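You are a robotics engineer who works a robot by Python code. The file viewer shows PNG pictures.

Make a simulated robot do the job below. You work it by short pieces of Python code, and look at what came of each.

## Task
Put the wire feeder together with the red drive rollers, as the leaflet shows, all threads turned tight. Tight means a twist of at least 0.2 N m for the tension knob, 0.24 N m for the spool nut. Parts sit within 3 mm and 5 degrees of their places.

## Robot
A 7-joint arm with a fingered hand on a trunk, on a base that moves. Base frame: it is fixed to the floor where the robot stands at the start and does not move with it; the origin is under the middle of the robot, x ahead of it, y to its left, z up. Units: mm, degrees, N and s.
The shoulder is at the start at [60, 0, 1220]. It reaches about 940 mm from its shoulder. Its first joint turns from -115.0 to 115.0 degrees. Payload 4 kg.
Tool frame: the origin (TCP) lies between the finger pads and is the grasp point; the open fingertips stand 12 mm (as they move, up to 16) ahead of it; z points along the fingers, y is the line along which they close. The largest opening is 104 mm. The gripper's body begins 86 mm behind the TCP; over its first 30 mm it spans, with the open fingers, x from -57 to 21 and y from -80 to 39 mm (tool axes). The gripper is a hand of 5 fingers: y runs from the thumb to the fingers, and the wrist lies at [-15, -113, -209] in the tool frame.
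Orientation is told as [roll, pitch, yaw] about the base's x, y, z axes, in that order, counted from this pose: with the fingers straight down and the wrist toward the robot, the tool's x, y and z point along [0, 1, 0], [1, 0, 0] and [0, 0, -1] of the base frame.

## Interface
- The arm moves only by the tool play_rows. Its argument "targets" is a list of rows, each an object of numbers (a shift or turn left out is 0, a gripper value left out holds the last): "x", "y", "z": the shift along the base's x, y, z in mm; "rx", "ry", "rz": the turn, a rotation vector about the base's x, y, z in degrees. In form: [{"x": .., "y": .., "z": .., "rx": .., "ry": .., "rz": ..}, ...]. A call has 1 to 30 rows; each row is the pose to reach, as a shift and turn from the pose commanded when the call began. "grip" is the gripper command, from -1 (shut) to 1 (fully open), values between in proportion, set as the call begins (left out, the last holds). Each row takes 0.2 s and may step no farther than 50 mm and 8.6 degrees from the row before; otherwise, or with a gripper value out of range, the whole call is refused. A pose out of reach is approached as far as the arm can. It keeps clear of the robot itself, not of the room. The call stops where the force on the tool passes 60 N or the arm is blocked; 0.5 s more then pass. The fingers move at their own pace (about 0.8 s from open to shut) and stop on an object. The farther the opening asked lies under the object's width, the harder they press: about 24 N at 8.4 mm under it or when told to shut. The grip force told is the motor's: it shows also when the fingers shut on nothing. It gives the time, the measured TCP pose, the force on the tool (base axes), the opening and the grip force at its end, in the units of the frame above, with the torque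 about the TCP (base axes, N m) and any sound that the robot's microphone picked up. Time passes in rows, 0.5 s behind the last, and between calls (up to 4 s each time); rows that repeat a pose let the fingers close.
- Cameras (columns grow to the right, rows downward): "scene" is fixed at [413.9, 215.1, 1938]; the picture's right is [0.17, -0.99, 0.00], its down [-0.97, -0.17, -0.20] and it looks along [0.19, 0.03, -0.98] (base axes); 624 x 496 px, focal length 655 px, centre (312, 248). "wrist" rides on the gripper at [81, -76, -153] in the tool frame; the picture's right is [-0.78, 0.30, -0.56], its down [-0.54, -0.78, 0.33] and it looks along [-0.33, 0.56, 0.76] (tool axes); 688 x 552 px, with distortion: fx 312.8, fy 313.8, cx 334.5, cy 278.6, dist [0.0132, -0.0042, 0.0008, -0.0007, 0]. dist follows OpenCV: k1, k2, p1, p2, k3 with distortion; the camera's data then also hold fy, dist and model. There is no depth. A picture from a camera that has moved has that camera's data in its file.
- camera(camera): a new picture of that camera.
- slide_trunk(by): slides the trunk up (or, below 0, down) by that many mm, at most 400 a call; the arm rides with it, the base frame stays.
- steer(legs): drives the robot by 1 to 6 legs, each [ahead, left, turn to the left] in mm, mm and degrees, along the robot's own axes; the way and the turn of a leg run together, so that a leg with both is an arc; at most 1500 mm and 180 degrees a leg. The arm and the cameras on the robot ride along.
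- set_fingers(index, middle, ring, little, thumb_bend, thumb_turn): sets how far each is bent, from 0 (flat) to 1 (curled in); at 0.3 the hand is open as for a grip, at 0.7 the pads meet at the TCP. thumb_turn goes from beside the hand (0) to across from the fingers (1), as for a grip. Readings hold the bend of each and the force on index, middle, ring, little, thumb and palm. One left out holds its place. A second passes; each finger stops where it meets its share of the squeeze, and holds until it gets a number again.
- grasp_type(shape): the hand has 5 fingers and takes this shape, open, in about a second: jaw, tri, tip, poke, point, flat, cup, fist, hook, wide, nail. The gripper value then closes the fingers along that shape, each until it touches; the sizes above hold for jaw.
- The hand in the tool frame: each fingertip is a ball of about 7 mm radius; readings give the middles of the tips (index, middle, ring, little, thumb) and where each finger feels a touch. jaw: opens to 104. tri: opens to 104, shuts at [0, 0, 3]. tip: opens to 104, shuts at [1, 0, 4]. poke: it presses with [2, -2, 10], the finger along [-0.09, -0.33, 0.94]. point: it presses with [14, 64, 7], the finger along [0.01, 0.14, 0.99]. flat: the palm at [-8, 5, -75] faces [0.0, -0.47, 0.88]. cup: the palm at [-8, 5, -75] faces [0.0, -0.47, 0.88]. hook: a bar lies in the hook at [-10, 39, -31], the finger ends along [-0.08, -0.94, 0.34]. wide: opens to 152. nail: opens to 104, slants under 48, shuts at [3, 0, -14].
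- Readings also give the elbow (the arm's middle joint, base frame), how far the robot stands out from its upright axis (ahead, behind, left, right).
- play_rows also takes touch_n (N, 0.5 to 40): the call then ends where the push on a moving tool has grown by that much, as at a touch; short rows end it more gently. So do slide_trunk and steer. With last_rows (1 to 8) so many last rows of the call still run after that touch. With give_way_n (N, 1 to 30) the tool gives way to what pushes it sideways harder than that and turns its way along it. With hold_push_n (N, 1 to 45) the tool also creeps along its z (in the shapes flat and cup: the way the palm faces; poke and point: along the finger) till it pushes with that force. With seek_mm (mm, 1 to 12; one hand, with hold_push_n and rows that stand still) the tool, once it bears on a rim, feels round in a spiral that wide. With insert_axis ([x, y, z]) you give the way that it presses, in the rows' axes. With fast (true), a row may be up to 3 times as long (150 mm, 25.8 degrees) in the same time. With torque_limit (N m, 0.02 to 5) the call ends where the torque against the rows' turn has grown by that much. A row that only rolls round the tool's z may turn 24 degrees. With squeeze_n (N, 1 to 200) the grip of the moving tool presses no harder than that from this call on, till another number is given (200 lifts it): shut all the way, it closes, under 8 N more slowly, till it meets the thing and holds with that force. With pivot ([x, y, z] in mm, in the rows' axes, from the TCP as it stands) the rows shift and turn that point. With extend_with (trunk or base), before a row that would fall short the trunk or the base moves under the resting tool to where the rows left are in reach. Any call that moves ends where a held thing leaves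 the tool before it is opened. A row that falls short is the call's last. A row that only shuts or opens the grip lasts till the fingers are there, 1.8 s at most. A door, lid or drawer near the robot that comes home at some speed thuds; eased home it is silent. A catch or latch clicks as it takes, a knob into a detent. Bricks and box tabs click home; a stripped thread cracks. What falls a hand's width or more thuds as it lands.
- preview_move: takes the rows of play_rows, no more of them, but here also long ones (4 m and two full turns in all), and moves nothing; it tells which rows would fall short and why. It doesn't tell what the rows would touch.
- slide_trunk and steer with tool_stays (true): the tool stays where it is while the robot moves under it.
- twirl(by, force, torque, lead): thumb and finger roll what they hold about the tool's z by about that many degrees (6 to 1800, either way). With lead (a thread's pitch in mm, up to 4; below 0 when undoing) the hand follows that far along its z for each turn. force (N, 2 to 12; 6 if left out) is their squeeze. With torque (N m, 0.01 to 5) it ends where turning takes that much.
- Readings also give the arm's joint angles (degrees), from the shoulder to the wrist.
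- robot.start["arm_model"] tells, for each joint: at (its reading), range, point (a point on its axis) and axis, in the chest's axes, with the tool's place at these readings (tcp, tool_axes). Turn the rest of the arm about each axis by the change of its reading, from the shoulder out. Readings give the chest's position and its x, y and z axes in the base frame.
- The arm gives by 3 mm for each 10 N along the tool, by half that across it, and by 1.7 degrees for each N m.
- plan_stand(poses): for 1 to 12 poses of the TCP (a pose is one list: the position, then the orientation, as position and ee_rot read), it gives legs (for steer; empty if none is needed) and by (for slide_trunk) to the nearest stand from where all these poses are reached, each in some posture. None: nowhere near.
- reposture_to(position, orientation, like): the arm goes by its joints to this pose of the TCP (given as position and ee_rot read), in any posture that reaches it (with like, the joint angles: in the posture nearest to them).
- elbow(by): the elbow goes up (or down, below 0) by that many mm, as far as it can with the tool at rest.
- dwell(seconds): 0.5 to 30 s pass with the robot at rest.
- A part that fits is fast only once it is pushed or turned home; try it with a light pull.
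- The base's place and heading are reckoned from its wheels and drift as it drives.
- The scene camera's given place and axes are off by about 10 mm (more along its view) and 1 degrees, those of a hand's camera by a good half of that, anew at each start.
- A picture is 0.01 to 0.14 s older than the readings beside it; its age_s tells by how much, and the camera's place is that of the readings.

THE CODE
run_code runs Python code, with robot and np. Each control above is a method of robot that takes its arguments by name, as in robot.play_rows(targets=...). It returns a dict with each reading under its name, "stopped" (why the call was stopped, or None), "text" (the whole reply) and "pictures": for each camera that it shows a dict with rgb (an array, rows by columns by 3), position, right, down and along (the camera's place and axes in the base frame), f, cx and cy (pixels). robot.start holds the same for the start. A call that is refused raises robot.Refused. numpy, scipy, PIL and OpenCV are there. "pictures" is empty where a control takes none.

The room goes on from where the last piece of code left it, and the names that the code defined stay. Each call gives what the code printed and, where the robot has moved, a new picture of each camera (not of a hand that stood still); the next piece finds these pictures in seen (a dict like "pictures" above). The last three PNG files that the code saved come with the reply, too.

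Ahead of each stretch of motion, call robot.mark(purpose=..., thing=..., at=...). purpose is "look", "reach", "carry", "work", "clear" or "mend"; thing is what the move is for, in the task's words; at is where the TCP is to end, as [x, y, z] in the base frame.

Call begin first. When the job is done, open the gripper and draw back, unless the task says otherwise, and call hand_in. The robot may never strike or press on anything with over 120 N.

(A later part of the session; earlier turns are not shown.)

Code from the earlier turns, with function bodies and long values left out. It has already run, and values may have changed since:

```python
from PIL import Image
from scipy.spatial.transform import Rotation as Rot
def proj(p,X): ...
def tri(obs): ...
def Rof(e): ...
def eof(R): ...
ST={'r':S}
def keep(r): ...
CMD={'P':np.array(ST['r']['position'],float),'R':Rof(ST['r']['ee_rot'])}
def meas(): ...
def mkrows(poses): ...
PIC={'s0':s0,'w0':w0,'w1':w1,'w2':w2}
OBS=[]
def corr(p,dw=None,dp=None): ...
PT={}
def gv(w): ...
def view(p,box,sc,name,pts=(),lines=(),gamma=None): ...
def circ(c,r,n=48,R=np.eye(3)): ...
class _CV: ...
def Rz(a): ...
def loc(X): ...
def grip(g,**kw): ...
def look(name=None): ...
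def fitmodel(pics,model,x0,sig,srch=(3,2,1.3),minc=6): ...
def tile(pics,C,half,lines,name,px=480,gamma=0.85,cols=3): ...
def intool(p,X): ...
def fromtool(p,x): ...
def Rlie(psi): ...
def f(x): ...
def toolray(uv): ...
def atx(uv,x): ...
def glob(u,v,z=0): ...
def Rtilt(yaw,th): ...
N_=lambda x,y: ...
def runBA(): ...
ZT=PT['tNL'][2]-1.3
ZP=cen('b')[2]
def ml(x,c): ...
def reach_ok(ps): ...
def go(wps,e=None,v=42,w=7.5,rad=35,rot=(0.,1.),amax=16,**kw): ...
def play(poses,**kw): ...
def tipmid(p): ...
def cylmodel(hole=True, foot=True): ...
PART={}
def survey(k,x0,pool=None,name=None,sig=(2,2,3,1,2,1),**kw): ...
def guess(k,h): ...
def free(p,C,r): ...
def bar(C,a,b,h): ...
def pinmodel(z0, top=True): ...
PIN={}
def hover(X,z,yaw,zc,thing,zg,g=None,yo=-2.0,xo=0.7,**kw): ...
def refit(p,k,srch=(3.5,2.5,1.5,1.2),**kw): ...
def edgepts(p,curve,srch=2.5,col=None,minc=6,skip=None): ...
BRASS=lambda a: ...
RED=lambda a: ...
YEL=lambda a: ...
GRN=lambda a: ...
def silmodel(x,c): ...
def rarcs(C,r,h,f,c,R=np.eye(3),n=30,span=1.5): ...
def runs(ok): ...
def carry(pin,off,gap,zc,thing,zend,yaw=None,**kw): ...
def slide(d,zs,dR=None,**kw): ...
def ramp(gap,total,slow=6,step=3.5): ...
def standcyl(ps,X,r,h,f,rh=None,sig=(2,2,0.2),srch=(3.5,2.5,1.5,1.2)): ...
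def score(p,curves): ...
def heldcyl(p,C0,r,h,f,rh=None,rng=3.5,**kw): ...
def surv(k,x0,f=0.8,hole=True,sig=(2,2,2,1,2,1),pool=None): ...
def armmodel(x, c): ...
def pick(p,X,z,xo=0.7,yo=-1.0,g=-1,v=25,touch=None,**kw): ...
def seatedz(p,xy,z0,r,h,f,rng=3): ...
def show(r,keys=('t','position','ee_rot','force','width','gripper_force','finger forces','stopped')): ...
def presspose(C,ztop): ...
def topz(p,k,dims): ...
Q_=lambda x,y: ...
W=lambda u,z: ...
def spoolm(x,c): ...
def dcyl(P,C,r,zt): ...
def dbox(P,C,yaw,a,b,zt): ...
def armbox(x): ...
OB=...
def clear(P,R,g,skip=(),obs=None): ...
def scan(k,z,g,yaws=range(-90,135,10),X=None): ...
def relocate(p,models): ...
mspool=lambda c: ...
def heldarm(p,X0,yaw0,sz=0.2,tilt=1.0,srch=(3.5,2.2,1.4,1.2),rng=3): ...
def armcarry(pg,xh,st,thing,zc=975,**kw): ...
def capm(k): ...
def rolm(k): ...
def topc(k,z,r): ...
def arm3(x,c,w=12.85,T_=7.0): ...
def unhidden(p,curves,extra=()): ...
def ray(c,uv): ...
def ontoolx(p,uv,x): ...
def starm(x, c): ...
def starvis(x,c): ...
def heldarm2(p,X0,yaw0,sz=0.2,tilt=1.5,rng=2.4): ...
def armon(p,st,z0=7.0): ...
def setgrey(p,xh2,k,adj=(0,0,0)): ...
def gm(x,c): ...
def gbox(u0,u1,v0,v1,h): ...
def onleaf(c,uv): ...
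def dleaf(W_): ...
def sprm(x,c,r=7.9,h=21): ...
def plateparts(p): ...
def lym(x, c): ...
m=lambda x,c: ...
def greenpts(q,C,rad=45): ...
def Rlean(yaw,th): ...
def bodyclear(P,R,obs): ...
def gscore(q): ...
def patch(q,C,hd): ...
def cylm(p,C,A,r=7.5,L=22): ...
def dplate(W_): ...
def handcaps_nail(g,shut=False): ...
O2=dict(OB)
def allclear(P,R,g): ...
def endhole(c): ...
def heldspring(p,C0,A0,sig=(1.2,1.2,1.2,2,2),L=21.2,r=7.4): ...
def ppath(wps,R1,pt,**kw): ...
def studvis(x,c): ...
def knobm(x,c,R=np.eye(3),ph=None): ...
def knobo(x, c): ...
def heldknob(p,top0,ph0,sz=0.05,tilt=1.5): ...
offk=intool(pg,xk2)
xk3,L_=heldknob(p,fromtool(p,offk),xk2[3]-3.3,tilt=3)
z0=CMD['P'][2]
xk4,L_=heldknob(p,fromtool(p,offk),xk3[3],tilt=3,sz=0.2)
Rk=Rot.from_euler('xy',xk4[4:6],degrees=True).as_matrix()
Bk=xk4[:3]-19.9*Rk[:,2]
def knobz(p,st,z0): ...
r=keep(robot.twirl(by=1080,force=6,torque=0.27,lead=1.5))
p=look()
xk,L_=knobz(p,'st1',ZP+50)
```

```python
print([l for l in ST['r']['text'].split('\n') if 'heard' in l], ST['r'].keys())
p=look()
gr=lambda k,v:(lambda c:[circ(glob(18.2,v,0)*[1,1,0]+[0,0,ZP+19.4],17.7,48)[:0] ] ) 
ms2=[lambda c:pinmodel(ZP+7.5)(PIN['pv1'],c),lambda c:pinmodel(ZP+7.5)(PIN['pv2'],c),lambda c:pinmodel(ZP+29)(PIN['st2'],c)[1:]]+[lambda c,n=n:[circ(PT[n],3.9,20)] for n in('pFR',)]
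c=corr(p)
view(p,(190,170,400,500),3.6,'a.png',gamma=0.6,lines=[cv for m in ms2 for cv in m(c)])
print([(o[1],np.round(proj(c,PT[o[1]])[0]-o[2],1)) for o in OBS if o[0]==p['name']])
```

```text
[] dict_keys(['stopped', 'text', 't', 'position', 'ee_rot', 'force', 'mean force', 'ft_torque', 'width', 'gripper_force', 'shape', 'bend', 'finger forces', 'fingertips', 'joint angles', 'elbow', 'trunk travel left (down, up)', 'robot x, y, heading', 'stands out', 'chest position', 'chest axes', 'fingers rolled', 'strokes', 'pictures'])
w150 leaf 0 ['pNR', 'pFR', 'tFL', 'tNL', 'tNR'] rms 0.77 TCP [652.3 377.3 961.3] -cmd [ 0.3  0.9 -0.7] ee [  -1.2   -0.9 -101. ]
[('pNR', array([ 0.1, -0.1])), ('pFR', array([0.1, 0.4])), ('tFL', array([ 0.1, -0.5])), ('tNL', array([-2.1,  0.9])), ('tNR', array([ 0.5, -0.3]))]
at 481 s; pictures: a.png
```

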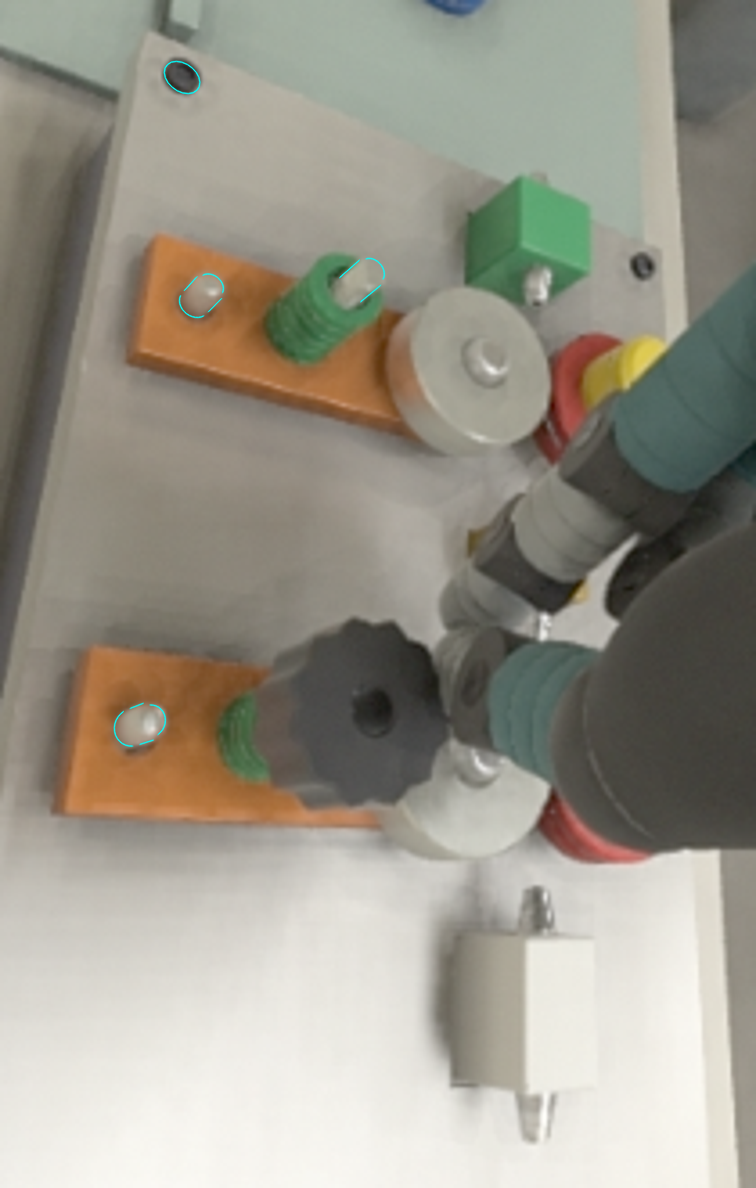

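```python
OFF=np.array([0.2,-0.6,-1.0])
t=np.r_[PIN['st1'][:2],ZP+50+24]-OFF
robot.mark(purpose='mend',thing='tension knob',at=[670.1,394.7,956.5])
r=go([np.r_[CMD['P'][:2],982],t],[0,0,50],w=8.3,rad=10,rot=(0.35,1)); show(r); print(r['joint angles'])
r=keep(robot.grasp_type(shape='tri'))
p=look(); relocate(p,plateparts(p)) if plateparts(p) else None
xk,L_=knobz(p,'st1',ZP+50); print(intool(p,xk))
tile([p],xk[:3]-[0,0,12],36,L_,'a.png',px=700,gamma=0.55)
```

```text
{'t': 486.4, 'position': [670.1, 395.5, 983.3], 'ee_rot': [0.3, 0.2, 50.1], 'force': [0.0, 0.0, 0.0], 'width': 0.2, 'gripper_force': 5.8, 'finger forces': [0.0, 0.0, 0.0, 0.0, 0.0, 0.0], 'stopped': None}
[-34.5, 43.7, -13.8, 101.9, -88.6, -23.0, 73.4]
w151 leaf 9 ['pFR', 'pFL', 'tFL'] rms 0.24 TCP [669.6 395.1 982.8] -cmd [-0.3 -0.2 -1.6] ee [ 0.3  0.3 50.1]
relocated by [-0.4  0.  -0.2] (94, 0.29) TCP [669.2 395.1 982.6]
knob top over plate 49.13 phase 27.2 (89, 0.11)
[-1.2  0.2 24.1]
at 487 s; pictures: scene, wrist, a.png
```

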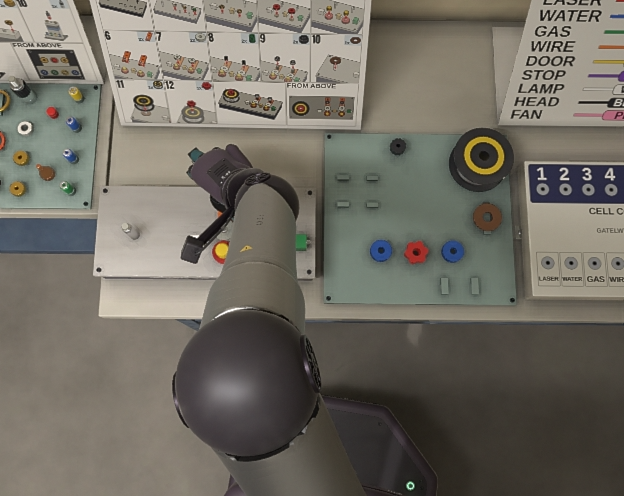

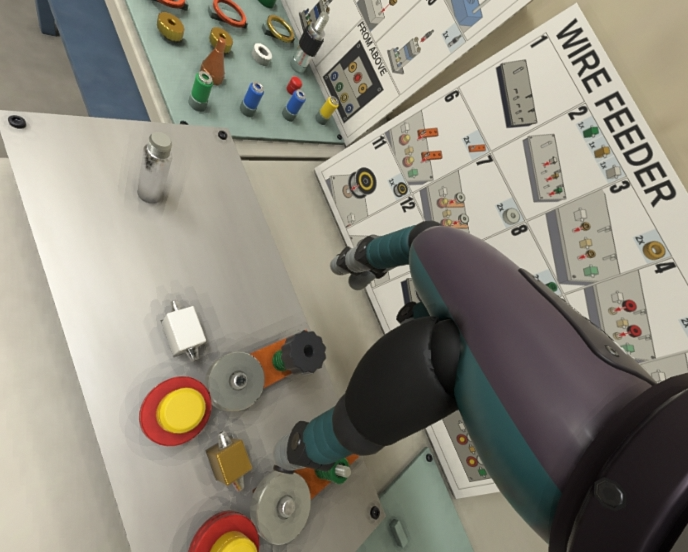

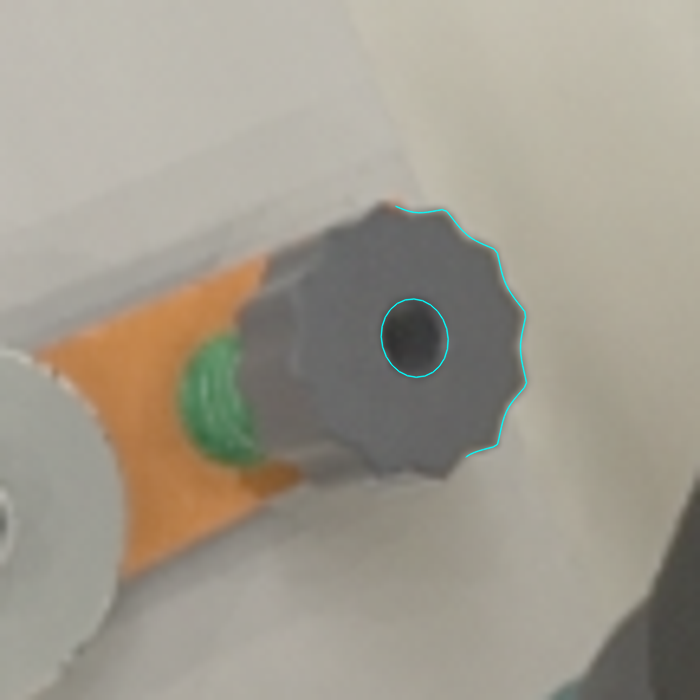

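```python
d=(CMD['R']@[-1.2,0.0,0])[:2]; H=27.1
robot.mark(purpose='work',thing='tension knob',at=[670.1,394.7,955.5])
r=slide(d,[0,1,5,13,21,H-1.5,H],grip=gv(38)); show(r)
r=play([(CMD['P'],CMD['R'])]*3,grip=-1,squeeze_n=200)
def showt(r): show(r,('t','position','ee_rot','force','ft_torque','width','gripper_force','finger forces','stopped'))
showt(r); print(r['fingertips'],r.get('touch'))
def turn(angles,dz=0,**kw):
    P0,R0_=CMD['P'].copy(),CMD['R']
    r=keep(robot.play_rows(targets=mkrows([(P0-[0,0,dz*a/360],Rz(-a)@R0_) for a in angles]),**kw))
    if r['stopped']:
        a=(eof(R0_)[2]-r['ee_rot'][2]+180)%360-180; CMD['P'],CMD['R']=meas(); print('turned',round(a,1))
    else: CMD['P'],CMD['R']=P0-[0,0,dz*angles[-1]/360],Rz(-angles[-1])@R0_
    return r
r=turn(list(np.arange(2,41,2.0)),torque_limit=0.22); showt(r); print(r['fingertips'],r.get('touch'))
p=look(); xk,L_=knobz(p,'st1',ZP+49.5)
tile([p],xk[:3]-[0,0,6],36,L_,'a.png',px=700,gamma=0.55)
```

```text
{'t': 490.2, 'position': [670.2, 394.4, 957.8], 'ee_rot': [0.3, 0.2, 49.9], 'force': [0.3, -0.7, 1.1], 'width': 38.3, 'gripper_force': 0.1, 'finger forces': [0.1, 0.0, 0.0, 0.0, 0.0, 0.2], 'stopped': None}
{'t': 492.0, 'position': [670.7, 394.7, 957.5], 'ee_rot': [0.4, 0.2, 49.8], 'force': [0.0, -1.8, 0.4], 'ft_torque': [-0.02, -0.04, -0.07], 'width': 16.2, 'gripper_force': 24.2, 'finger forces': [11.2, 13.1, 0.0, 0.0, 23.5, 0.0], 'stopped': None} mean force: [0.01, -0.57, 0.21]
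[[10.4, 15.3, 4.1], [-7.5, 15.4, 3.8], [-24.6, -7.5, -62.6], [-35.8, -6.5, -68.2], [1.0, -17.8, 2.7]] [[8.5, 10.9, 4.7], [-5.5, 12.0, 3.9], None, None, [0.0, -13.0, 3.5]]
turned 19.3
{'t': 495.2, 'position': [669.0, 395.5, 957.2], 'ee_rot': [0.6, 0.5, 30.7], 'force': [-2.9, 0.2, 0.1], 'ft_torque': [0.04, -0.03, 0.23], 'width': 15.1, 'gripper_force': 24.2, 'finger forces': [15.2, 10.1, 0.0, 0.0, 23.4, 0.0], 'stopped': 'stopped in row 11: the torque grew by the amount asked; the commanded pose is now the measured one'}
[[9.5, 13.5, 3.0], [-9.1, 15.9, 3.7], [-25.5, -3.9, -65.8], [-37.7, -5.0, -70.9], [-2.6, -16.7, 2.1]] [[6.8, 11.5, 3.6], [-7.6, 11.3, 3.6], None, None, [-2.1, -12.0, 2.0]]
w152 leaf 18 ['pFR', 'pFL'] rms 0.06 TCP [669.3 394.8 956.7] -cmd [ 0.3 -0.7 -0.5] ee [ 0.5  0.4 30.8]
knob top over plate 49.78 phase 26.2 (88, 0.14)
at 495 s; pictures: scene, wrist, a.png
```

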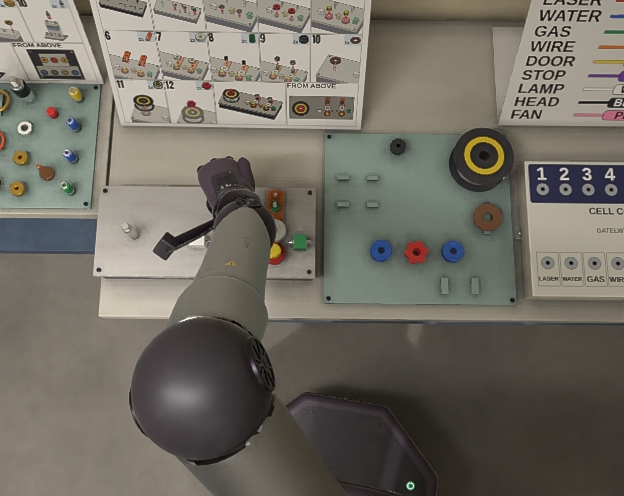

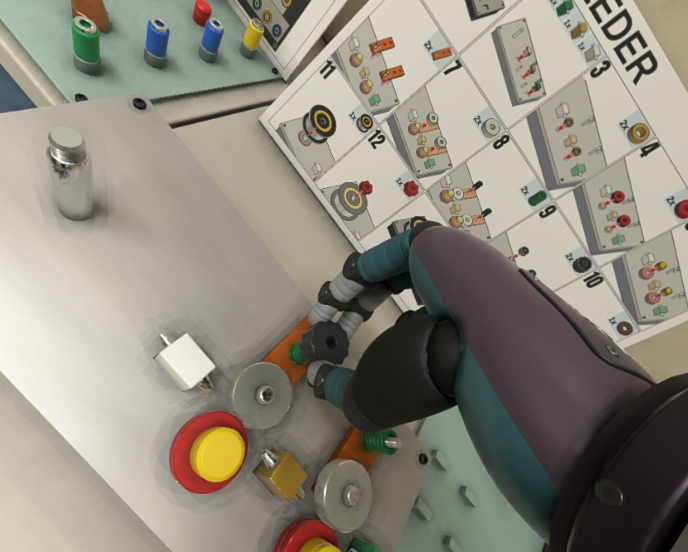

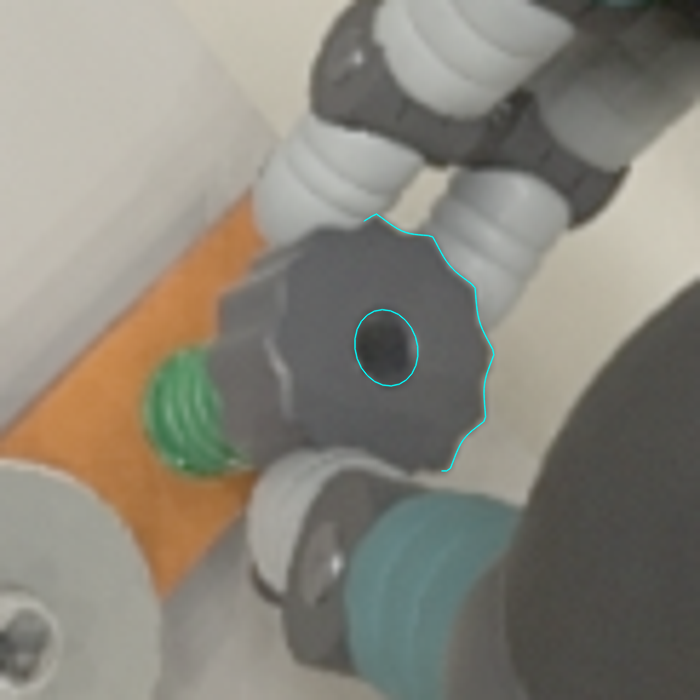

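```python
r=turn([1.5,3,4.5,6],torque_limit=0.1); showt(r)
tq=[r['ft_torque'][2]]
for i in range(2): r=keep(robot.dwell(seconds=0.5)); tq.append(r['ft_torque'][2])
print(tq,r['fingertips'],r.get('touch'))
p=look(); xk,L_=knobz(p,'st1',ZP+49.5)
```

```text
{'t': 496.8, 'position': [668.9, 395.7, 957.3], 'ee_rot': [0.6, 0.4, 25.1], 'force': [-1.1, 0.6, -0.2], 'ft_torque': [0.01, -0.02, 0.35], 'width': 15.2, 'gripper_force': 24.2, 'finger forces': [16.2, 11.0, 0.1, 0.1, 23.6, 0.0], 'stopped': None}
[0.35, 0.33, 0.33] [[9.1, 14.7, 4.0], [-9.1, 15.9, 3.7], [-25.5, -3.9, -65.8], [-37.7, -5.0, -70.9], [-0.1, -16.7, 2.7]] [[6.0, 10.8, 3.6], [-7.1, 11.4, 4.4], None, None, [0.0, -13.2, 2.3]]
w153 leaf 18 ['pFR', 'pFL'] rms 0.08 TCP [669.1 395.1 956.8] -cmd [ 0.1 -0.4 -0.4] ee [ 0.6  0.5 25.1]
knob top over plate 49.71 phase 20.8 (87, 0.13)
at 498 s; pictures: scene, wrist
```

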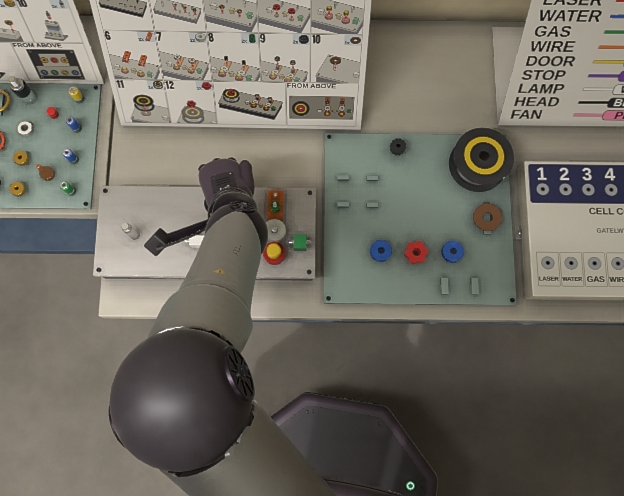

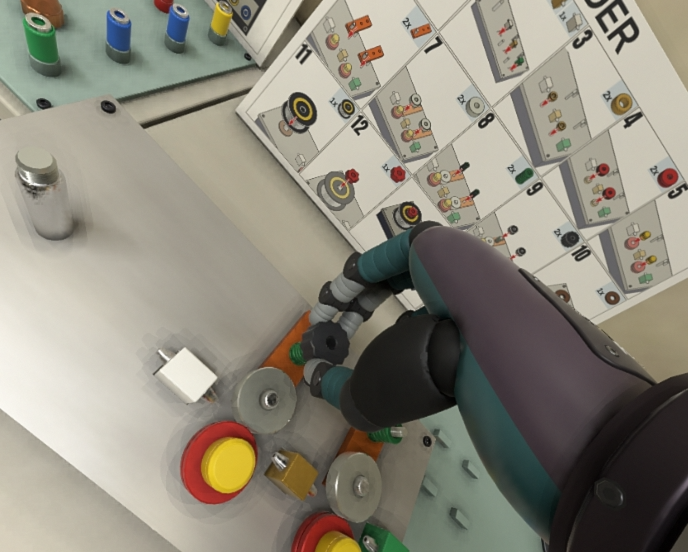

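```python
OB.pop('knob1',None); O2.pop('knob1',None)
q=PIC['w116']; best=max([np.r_[PART['knob2'][:2],ZT+19.9,ph,13.2,0.6,3.8] for ph in range(0,30,2)],key=lambda x:score(q,knobo(x,corr(q))))
KN2,qq=fitmodel([PIC[n] for n in('w115','w116','w118','w143')],knobo,best,[1.5,1.5,0.5,4,.05,.05,.05],srch=(3,2,1.3),minc=4); print(KN2,KN2[2]-ZT,qq)
yk=(KN2[3]+15-45)%30+45; print(yk,clear(np.r_[KN2[:2],ZT+16.5],Rof([0,0,yk]),27,('knob2','tray')))
robot.mark(purpose='clear',thing='tension knob',at=[669,395,990])
r=grip(gv(38)); showt(r)
p=look(); xk,L_=knobz(p,'st1',ZP+49.5)
OFF=np.array([-0.5,0,-0.5])
p=hover(KN2,ZT+50,yk,992,'tension knob',ZT+16.5,yo=0.3,xo=0.6)
r=keep(robot.grasp_type(shape='tip'))
x,qq=fitmodel([p],knobo,KN2,[1.5,1.5,0.05,3,.05,.05,.05],srch=(3,2,1.3),minc=4); print(x,qq,intool(p,x))
tile([p],x[:3],30,lambda c:knobo(x,c),'a.png',px=600,gamma=0.55)
```

```text
[835.7 131.6 884.7  23.7  13.6   0.6   3.4] 18.332043639387052 (355, 0.2)
68.7143620491087 (35.3, 'leaflet', 'index')
{'t': 499.4, 'position': [669.1, 395.5, 957.4], 'ee_rot': [0.6, 0.5, 24.6], 'force': [-0.5, -0.4, -0.1], 'ft_torque': [0.0, 0.02, -0.01], 'width': 38.5, 'gripper_force': 0.1, 'finger forces': [0.0, 0.0, 0.0, 0.1, 0.0, 0.0], 'stopped': None} mean force: [-0.09, 0.58, 0.03]
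w154 leaf 18 ['pFR', 'pFL'] rms 0.07 TCP [669.4 394.7 956.9] -cmd [ 0.4 -0.8 -0.3] ee [ 0.6  0.5 24.6]
knob top over plate 49.87 phase 20.0 (88, 0.12)
{'t': 503.5, 'position': [837.0, 132.1, 915.9], 'ee_rot': [-0.1, -0.1, 68.7], 'force': [-0.3, -0.2, -0.5], 'width': 38.5, 'gripper_force': 0.1, 'finger forces': [0.1, 0.0, 0.0, 0.0, 0.0, 0.0], 'stopped': None}
q [5.4, 71.2, -8.5, 56.1, -124.7, -57.4, 70.4] [534.0, 88.4, 1337.4]
w155 leaf 17 ['pFR', 'tFL'] rms 0.22 TCP [836.5 131.5 916. ] -cmd [-0.2  0.4 -0.8] ee [ 0.   0.  68.6]
[836.  131.8 884.7  23.5  13.5   0.6   3.4] (95, 0.15) [ 0.6  0.1 31.3]
at 504 s; pictures: scene, wrist, a.png
```

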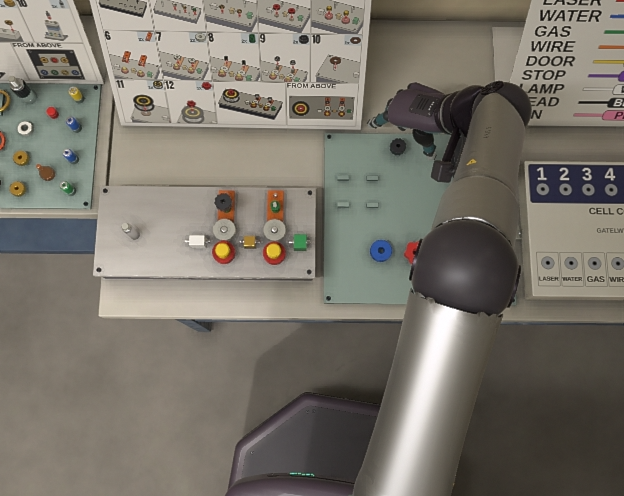

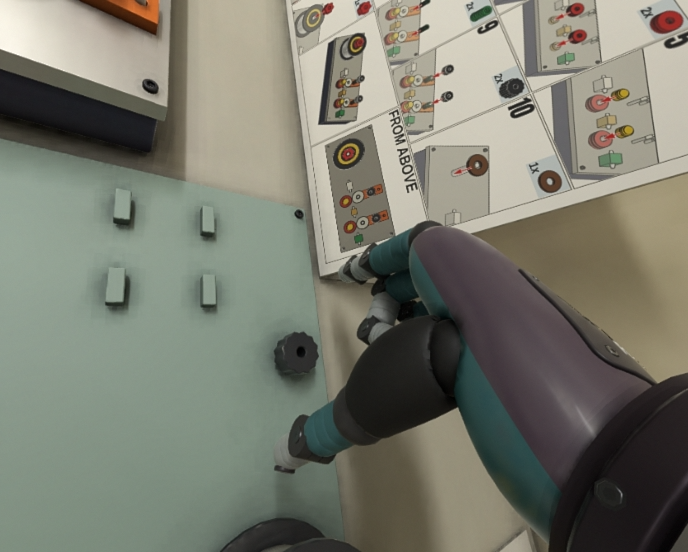

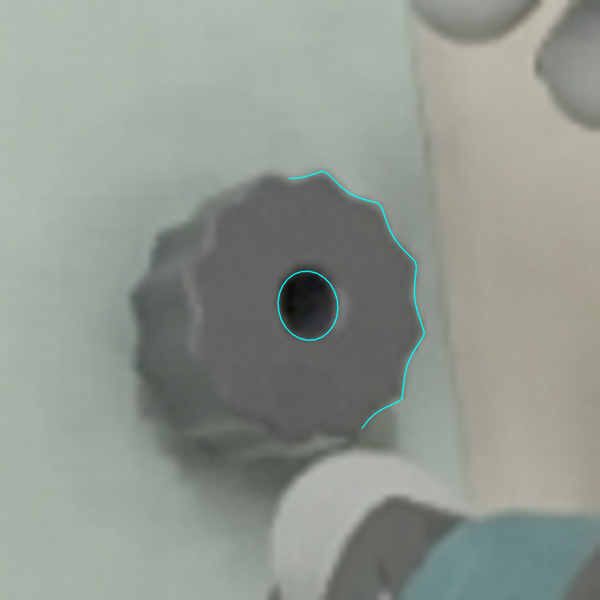

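```python
KX=np.r_[x[:2],ZT+19.5,x[3:]]
d=(CMD['R']@[0.4,-1.0,0])[:2]; H=p['P'][2]-(ZT+16.3)
r=slide(d,[0,1,5,13,22,H-4,H-1,H],grip=gv(38)); show(r)
r=play([(CMD['P'],CMD['R'])]*4,grip=-1,squeeze_n=6); show(r); print(r['fingertips'][0],r['fingertips'][4],r.get('touch'))
p1=look(); xk,L1=heldknob(p1,np.r_[KX[:2],ZT+19.7],KX[3]); offk=intool(p1,xk)
a=tile([p1],xk[:3],24,L1,None,px=600,gamma=0.55); Image.fromarray(a).save('a.png')
assert r['finger forces'][0]>3 and abs(offk[0]-0.5)<1.3 and r['width']>19
OFF=np.array([0.0,-0.6,-1.0])
p=carry(PIN['st2'],offk+[0,-0.6,19.9],4.5,982,'tension knob',ZP+55,yaw=55,v=26,amax=6)
assert not ST['r']['stopped']
relocate(p,plateparts(p))
xk3,L_=heldknob(p,fromtool(p,offk),xk[3]+55-yk,tilt=3)
Rk=Rot.from_euler('xy',xk3[4:6],degrees=True).as_matrix(); Bk=xk3[:3]-19.9*Rk[:,2]; print('bottom to stud',PIN['st2'][:3]-Bk,'top to stud',PIN['st2'][:3]-xk3[:3])
Image.fromarray(np.hstack([a,tile([p],xk3[:3]-[0,0,16],36,lambda c:L_(c)+pinmodel(ZP+29)(PIN['st2'],c),None,px=600,gamma=0.55)])).save('a.png')
```

```text
{'t': 507.4, 'position': [835.4, 131.4, 882.8], 'ee_rot': [0.0, -0.1, 68.7], 'force': [-0.5, 0.1, 0.1], 'width': 38.3, 'gripper_force': 0.0, 'finger forces': [0.0, 0.0, 0.0, 0.1, 0.0, 0.0], 'stopped': None}
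{'t': 509.5, 'position': [835.4, 131.6, 882.9], 'ee_rot': [0.0, -0.1, 68.7], 'force': [0.2, 0.9, 0.6], 'width': 23.5, 'gripper_force': 6.1, 'finger forces': [5.0, 0.0, 0.0, 0.0, 5.0, 0.0], 'stopped': None} mean force: [0.12, -0.16, 0.02]
[0.0, 18.6, 4.0] [0.2, -17.8, 2.8] [[1.2, 13.1, 4.7], None, None, None, [-0.3, -12.9, 2.3]]
w156 leaf 14 ['pFR', 'tFL'] rms 0.23 TCP [835.4 130.8 883.2] -cmd [-0.5  0.5 -0.3] ee [-0.  -0.1 68.5]
knob top [835.3 131.8 886.1  25.2  -0.7   1. ] (83, 0.16) in tool [ 0.5  0.9 -2.8]
{'t': 514.1, 'position': [682.2, 316.4, 970.3], 'ee_rot': [-0.3, -0.1, 55.2], 'force': [-0.3, -0.5, -0.3], 'width': 23.5, 'gripper_force': 5.5, 'finger forces': [4.9, 0.0, 0.0, 0.1, 4.9, 0.0], 'stopped': None}
[0.0, 18.6, 4.0] [0.2, -17.8, 2.8] q [-8.4, 44.0, 5.3, 103.2, -101.5, -21.3, 63.7]
w157 leaf 13 ['pFL'] rms 0.31 TCP [682.4 316.1 970.6] -cmd [-0.3  0.1 -0.6] ee [-0.3 -0.  55. ]
relocated by [ 0.4 -0.4 -0.6] (169, 0.28) TCP [682.8 315.7 969.9]
knob top [682.9 316.8 972.7  11.4  -0.8   1. ] (84, 0.11) in tool [ 0.5  1.  -2.8]
bottom to stud [-0.2 -0.6 -4.3] top to stud [ -0.5  -0.9 -24.2]
at 514 s; pictures: scene, wrist, a.png
```

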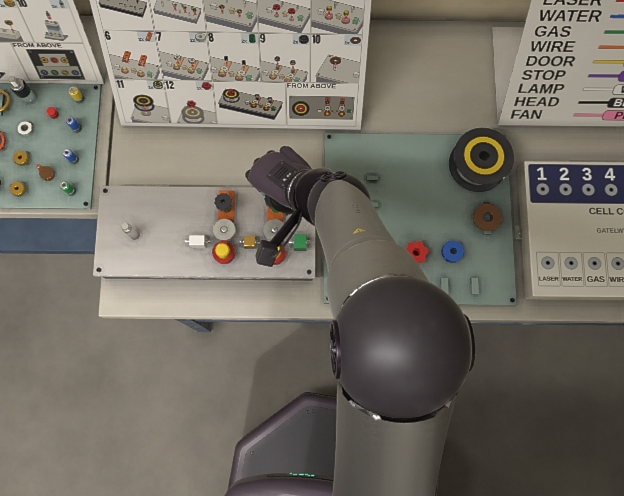

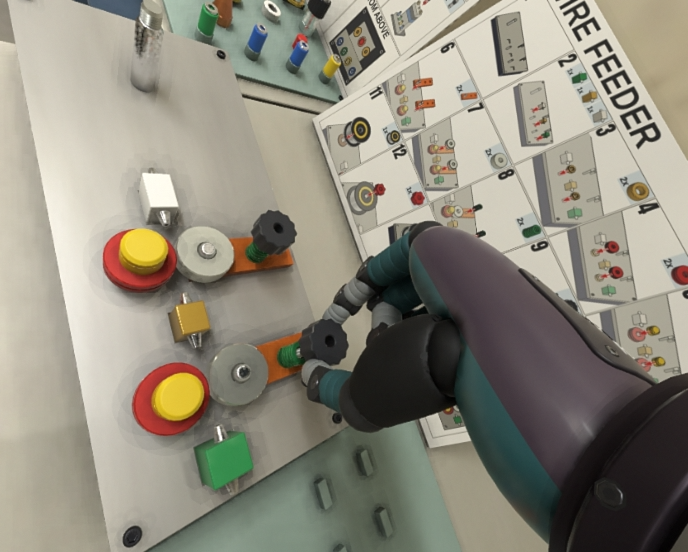

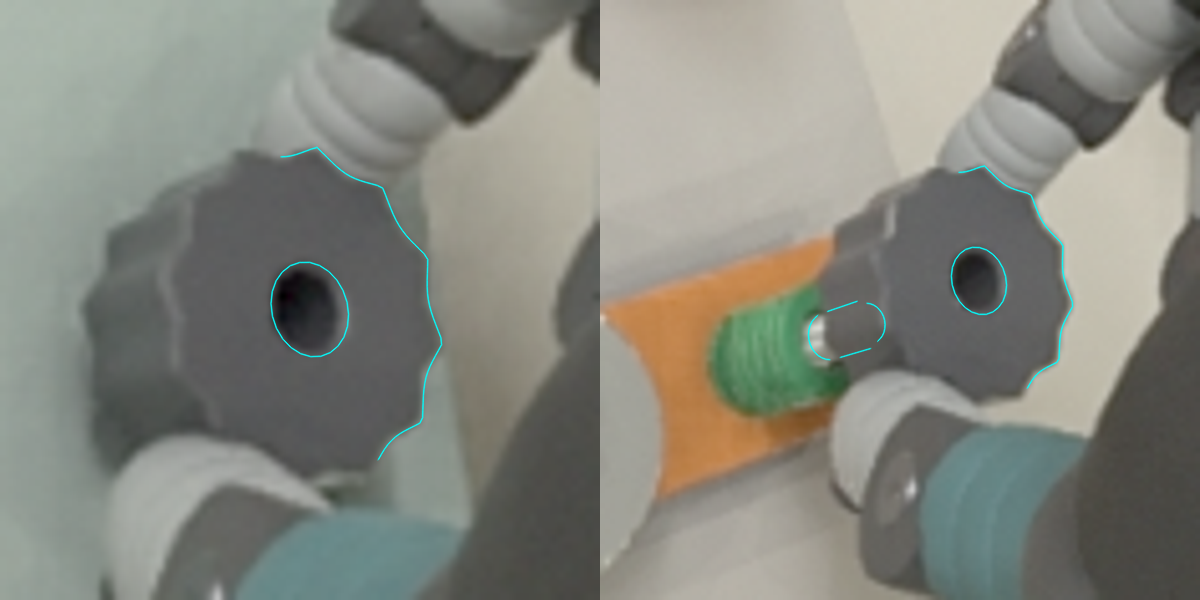

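```python
z0=CMD['P'][2]
r=slide([-0.2,-0.6],[1.2,2.6,3.7,4.7,5.7,6.7,7.7,8.7,9.7,10.7,11.7,12.7],touch_n=2); show(r); print(r.get('touch'),'went',z0-CMD['P'][2])
p=look(); relocate(p,plateparts(p))
xk4,L_=heldknob(p,fromtool(p,offk),xk3[3],tilt=3,sz=0.2); print('top to stud',PIN['st2'][:3]-xk4[:3],xk4[2]-ZP)
assert xk4[2]-ZP<55.5
robot.mark(purpose='work',thing='tension knob',at=[682.4,315.5,956])
r=keep(robot.twirl(by=1150,force=6,lead=1.4)); print('\n'.join(l for l in r['text'].split('\n') if not l.startswith(('chest','stands','robot x','trunk','elbow','bend'))))
CMD['P'],CMD['R']=meas()
p=look(); relocate(p,plateparts(p))
xk,L_=knobz(p,'st2',ZP+50); x1,L1=knobz(p,'st1',ZP+50)
tile([p],xk[:3]-[0,0,12],36,L_,'a.png',px=700,gamma=0.55)
```

```text
{'t': 517.1, 'position': [682.8, 317.3, 961.6], 'ee_rot': [-0.1, -0.2, 54.8], 'force': [-0.9, 0.3, 1.0], 'width': 23.6, 'gripper_force': 6.4, 'finger forces': [5.0, 0.0, 0.0, 0.1, 5.4, 0.0], 'stopped': "stopped in row 12: the force on the tool changed by as much as was asked; the commanded pose now lies on the row's line, as far along as the tool got"}
[[0.8, 13.1, 4.0], None, None, None, [0.2, -13.9, 3.2]] went 9.54115869395548
w158 leaf 14 ['pFL'] rms 0.10 TCP [682.6 315.  960.5] -cmd [ 0.1 -0.4 -1.1] ee [ 0.  -0.1 54.8]
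relocated by [-0.1 -0.1 -0.7] (166, 0.23) TCP [682.5 315.  959.8]
knob top [682.2 315.8 962.7  11.5  -0.    1.1] (84, 0.11) in tool [ 0.7  0.5 -2.9]
top to stud [  0.2   0.1 -14.1] 53.30950989030521
t: 572.5
position: [682.9, 317.1, 956.3]
ee_rot: [-0.1, -0.2, 54.8]
force: [-0.3, -0.1, 0.4]
ft_torque: [0.01, -0.01, 0.03]
width: 30.4
gripper_force: 0.1
shape: tip
finger forces: [0.0, 0.0, 0.0, 0.0, 0.0, 0.0]
fingertips: [[6.8, 20.4, 3.0], [-7.3, -3.1, -51.7], [-24.7, -5.8, -59.4], [-36.9, -7.3, -66.2], [-7.3, -20.8, 3.7]]
joint angles: [-7.1, 46.1, 6.7, 102.9, -98.0, -20.2, 59.4]
fingers rolled: 1149.0
strokes: 28
w159 leaf 14 ['pFL'] rms 0.11 TCP [682.9 315.3 956.1] -cmd [-0.  -1.8 -0.2] ee [-0.  -0.1 54.8]
relocated by [-0.2  0.1 -0.6] (163, 0.22) TCP [682.7 315.4 955.5]
knob top over plate 48.78 phase 4.6 (84, 0.11)
knob top over plate 48.96 phase 20.0 (87, 0.14)
at 573 s; pictures: scene, wrist, a.png
```

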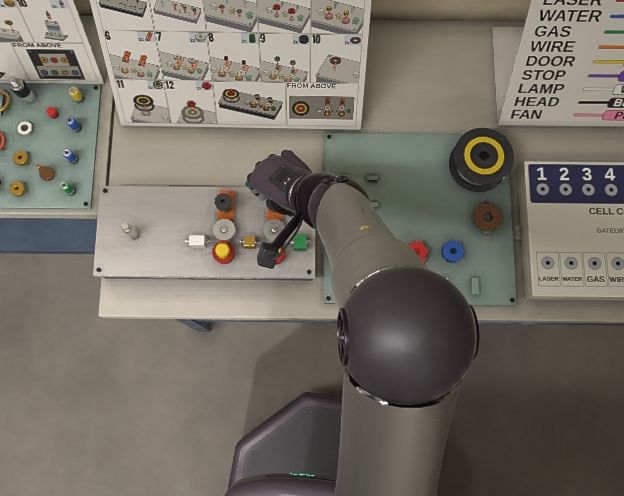

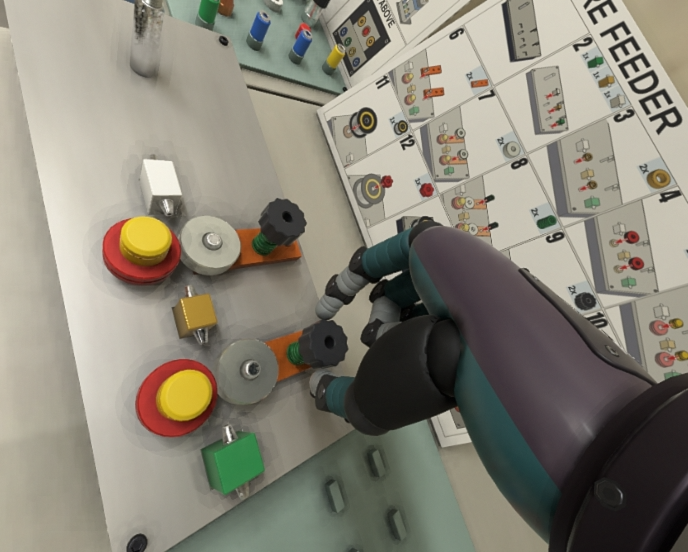

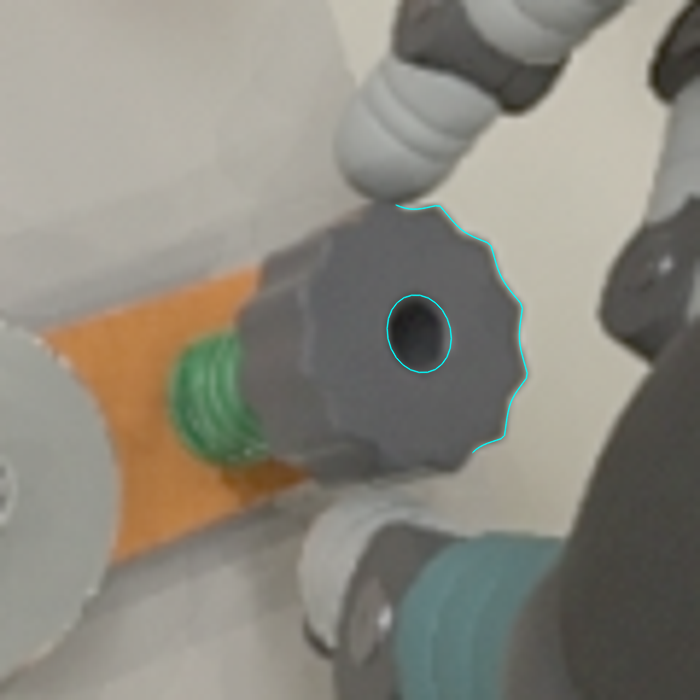

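```python
offk=intool(p,xk); print(offk)
r=slide([0,0],[-6,-17,-24]); r=keep(robot.grasp_type(shape='tri'))
d=(CMD['R']@[offk[0],offk[1]-0.2,0])[:2]
r=slide(d,[0,1,5,12,19,23,24],grip=gv(38)); show(r)
r=play([(CMD['P'],CMD['R'])]*3,grip=-1,squeeze_n=200); showt(r); t0=r['ft_torque'][2]
p=look(); xk,L_=knobz(p,'st2',ZP+49.5)
r=turn(list(np.arange(2.5,75.1,2.5)),dz=1.4,torque_limit=0.2); showt(r); print(r['fingertips'],r.get('touch'))
p=look(); xk,L_=knobz(p,'st2',ZP+49.5)
```

```text
[ 0.6  0.3 -2.6]
{'t': 577.6, 'position': [683.1, 317.4, 956.5], 'ee_rot': [0.0, -0.1, 54.8], 'force': [-0.6, -0.2, 0.8], 'width': 38.8, 'gripper_force': 0.1, 'finger forces': [0.0, 0.1, 0.1, 0.1, 0.0, 0.1], 'stopped': None}
{'t': 579.5, 'position': [683.0, 315.4, 955.8], 'ee_rot': [0.0, -0.2, 54.8], 'force': [0.0, 0.7, 0.2], 'ft_torque': [0.01, -0.02, 0.03], 'width': 16.5, 'gripper_force': 23.7, 'finger forces': [10.0, 8.5, 0.0, 0.1, 19.3, 0.2], 'stopped': None} mean force: [0.36, 0.13, 0.29]
w160 leaf 14 ['pFL'] rms 0.11 TCP [682.6 315.5 955.6] -cmd [ 0.1 -2.1 -0.7] ee [-0.  -0.1 54.8]
knob top over plate 49.53 phase 4.8 (85, 0.13)
turned 24.4
{'t': 584.0, 'position': [682.7, 315.6, 955.8], 'ee_rot': [0.0, -0.2, 30.4], 'force': [0.4, 1.6, 0.0], 'ft_torque': [0.04, -0.03, 0.29], 'width': 16.3, 'gripper_force': 23.8, 'finger forces': [18.1, 9.8, 0.0, 0.0, 23.3, 0.0], 'stopped': 'stopped in row 11: the torque grew by the amount asked; the commanded pose is now the measured one'}
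[[7.2, 14.7, 3.9], [-9.7, 13.3, 3.2], [-25.6, -4.0, -66.2], [-36.8, -5.0, -71.1], [0.0, -17.8, 2.7]] [[5.0, 12.3, 4.1], [-7.9, 10.1, 3.2], None, None, [0.7, -13.2, 2.3]]
w161 leaf 23 [] rms 0.10 TCP [682.3 315.8 955.7] -cmd [-0.4  0.2 -0.1] ee [ 0.1 -0.1 30.4]
knob top over plate 49.55 phase 14.8 (86, 0.11)
at 584 s; pictures: scene, wrist
```

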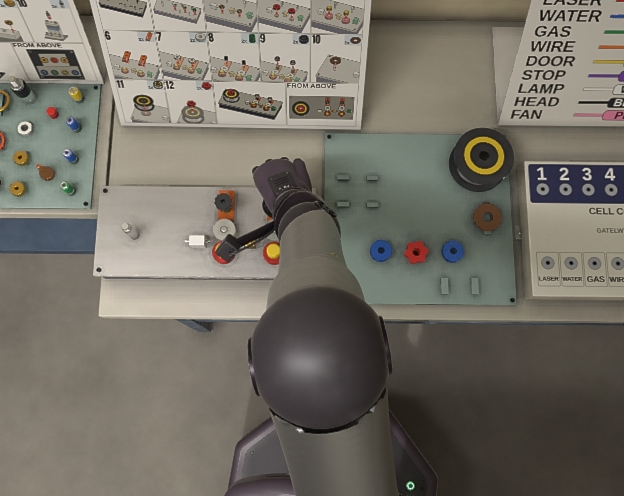

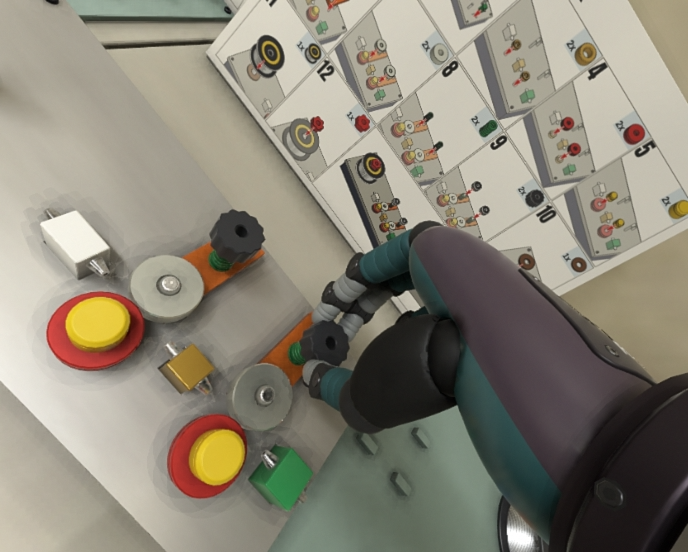

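```python
robot.mark(purpose='clear',thing='tension knob',at=[682.5,315.6,990])
r=grip(gv(40)); showt(r)
p=look(); xk,L_=knobz(p,'st2',ZP+49.5)
OB.pop('knob2',None); O2.pop('knob2',None)
ims=[]; S0=np.array([588,529,ZP+32])
for n in('w151','w152','w153','w157','w105','w139'):
    ims.append(tile([PIC[n]],S0,48,lambda c:pinmodel(ZP)(np.array([588,529,ZP+62,7.5]),c),None,px=420,gamma=0.8))
Image.fromarray(np.vstack([np.hstack(ims[:3]),np.hstack(ims[3:])])).save('a.png')
print(PART['disc'])
ims=[tile([PIC[n]],PART['disc'][:3],45,lambda c:rarcs(PART['disc'][:3],24.2,4,0.3,c)+[circ(PART['disc'][:3],8,20)],None,px=420,gamma=0.7) for n in('w149','w1','w0')]
Image.fromarray(np.hstack(ims)).save('b.png')
```

```text
{'t': 585.6, 'position': [682.8, 315.6, 956.0], 'ee_rot': [0.0, 0.0, 30.0], 'force': [0.1, -0.1, 0.3], 'ft_torque': [0.04, -0.02, 0.01], 'width': 40.3, 'gripper_force': 0.0, 'finger forces': [0.0, 0.0, 0.1, 0.0, 0.0, 0.0], 'stopped': None} mean force: [0.05, 0.09, 0.09]
w162 leaf 23 [] rms 0.10 TCP [682.4 315.7 955.7] -cmd [-0.3  0.1 -0.1] ee [-0.  -0.1 30.1]
knob top over plate 49.57 phase 16.2 (86, 0.12)
[737.1 -34.1 877.4  24.2   3.9   7.8]
at 586 s; pictures: scene, wrist, a.png, b.png
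```

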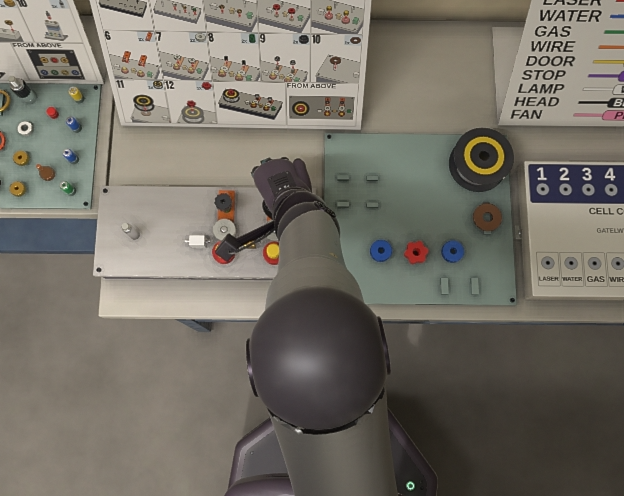

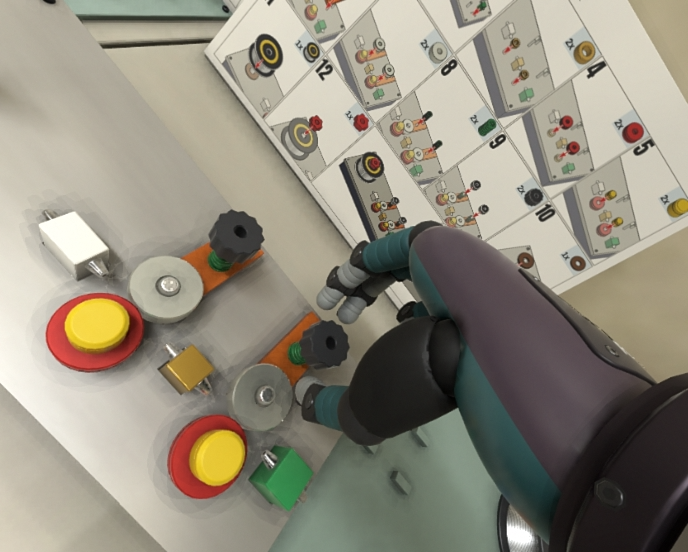

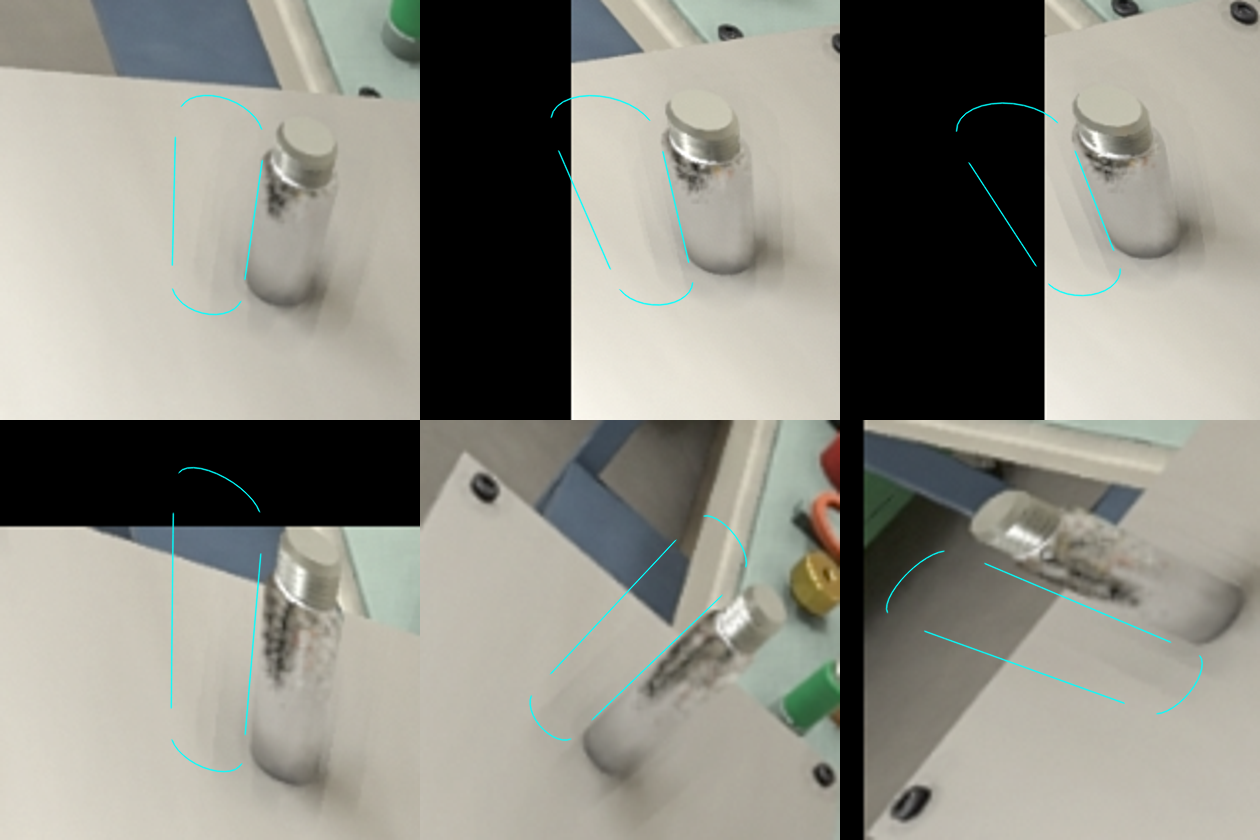

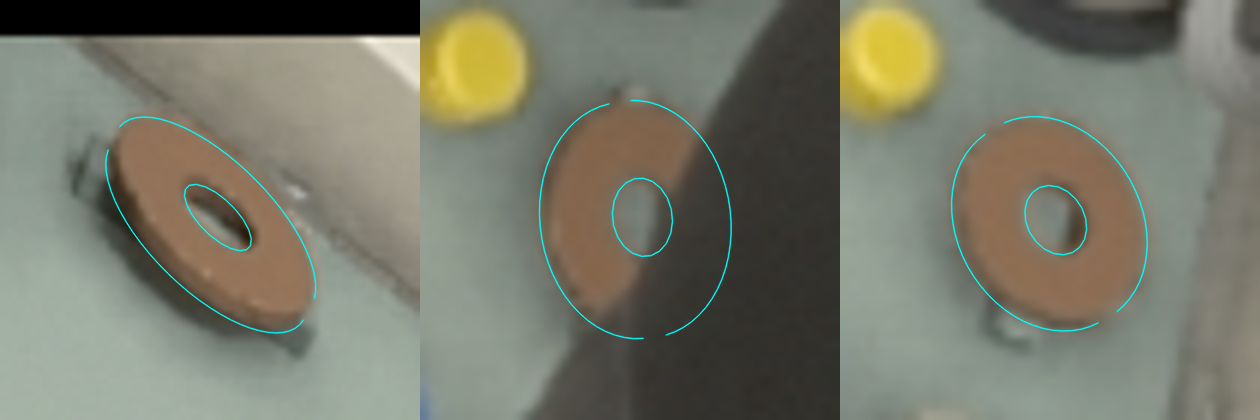

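```python
def spm(x,c):
    # x,y,ztop,rshaft,rtop,zshoulder
    a=pinmodel(ZP)(np.r_[x[:2],x[5],x[3]],c)[:3]; b=pinmodel(x[5]+1)(np.r_[x[:2],x[2]-1,x[4]],c)[1:3]
    return a+b+[circ(x[:3],x[6],24)]
ps_=[PIC[n] for n in('w151','w152','w153','w157','w105','w139','w142','w121','w86','w100')]
def tpx(q,X,half,px,uv):
    u=proj(corr(q),X)[0]; d=(X-corr(q)['position'])@corr(q)['along']; return u,d
def fromtile(q,X,half,px,uv):
    c=corr(q); u=proj(c,X)[0]; r=half*c['f']/((X-c['position'])@c['along']); return u+(np.array(uv)/px*2-1)*r
obs=[(corr(PIC[n]),fromtile(PIC[n],S0,48,420,uv)) for n,uv in(('w151',(306,137)),('w152',(280,113)),('w105',(341,187)),('w139',(160,92)))]
T=tri(obs)[0]; print(T,T[2]-ZP)
SPN,q=fitmodel(ps_,spm,np.r_[T,7.4,6,T[2]-10,5],[1.5,1.5,2,.4,.4,.1,.4],srch=(3,2,1.3),minc=4); print(SPN,SPN[2]-ZP,q,loc(SPN[:3]))
ims=[tile([PIC[n]],np.r_[SPN[:2],ZP+32],40,lambda c:spm(SPN,c),None,px=420,gamma=0.8) for n in('w151','w152','w153','w157','w105','w139')]
Image.fromarray(np.vstack([np.hstack(ims[:3]),np.hstack(ims[3:])])).save('a.png')
Image.fromarray(np.hstack([view(PIC['w106'],(230,330,530,552),2.6,None,gamma=0.9)[:570],view(PIC['w149'],(190,0,400,222),2.6,None,gamma=0.9)[:570]])).save('b.png')
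```

```text
[604.7 532.8 966.1] 56.69441945428184
[604.6 532.4 966.7   7.7   5.8 956.1   5.9] 57.295432332385985 (752, 0.24) [ 12.4 186.   57.3]
at 586 s; pictures: a.png, b.png
```

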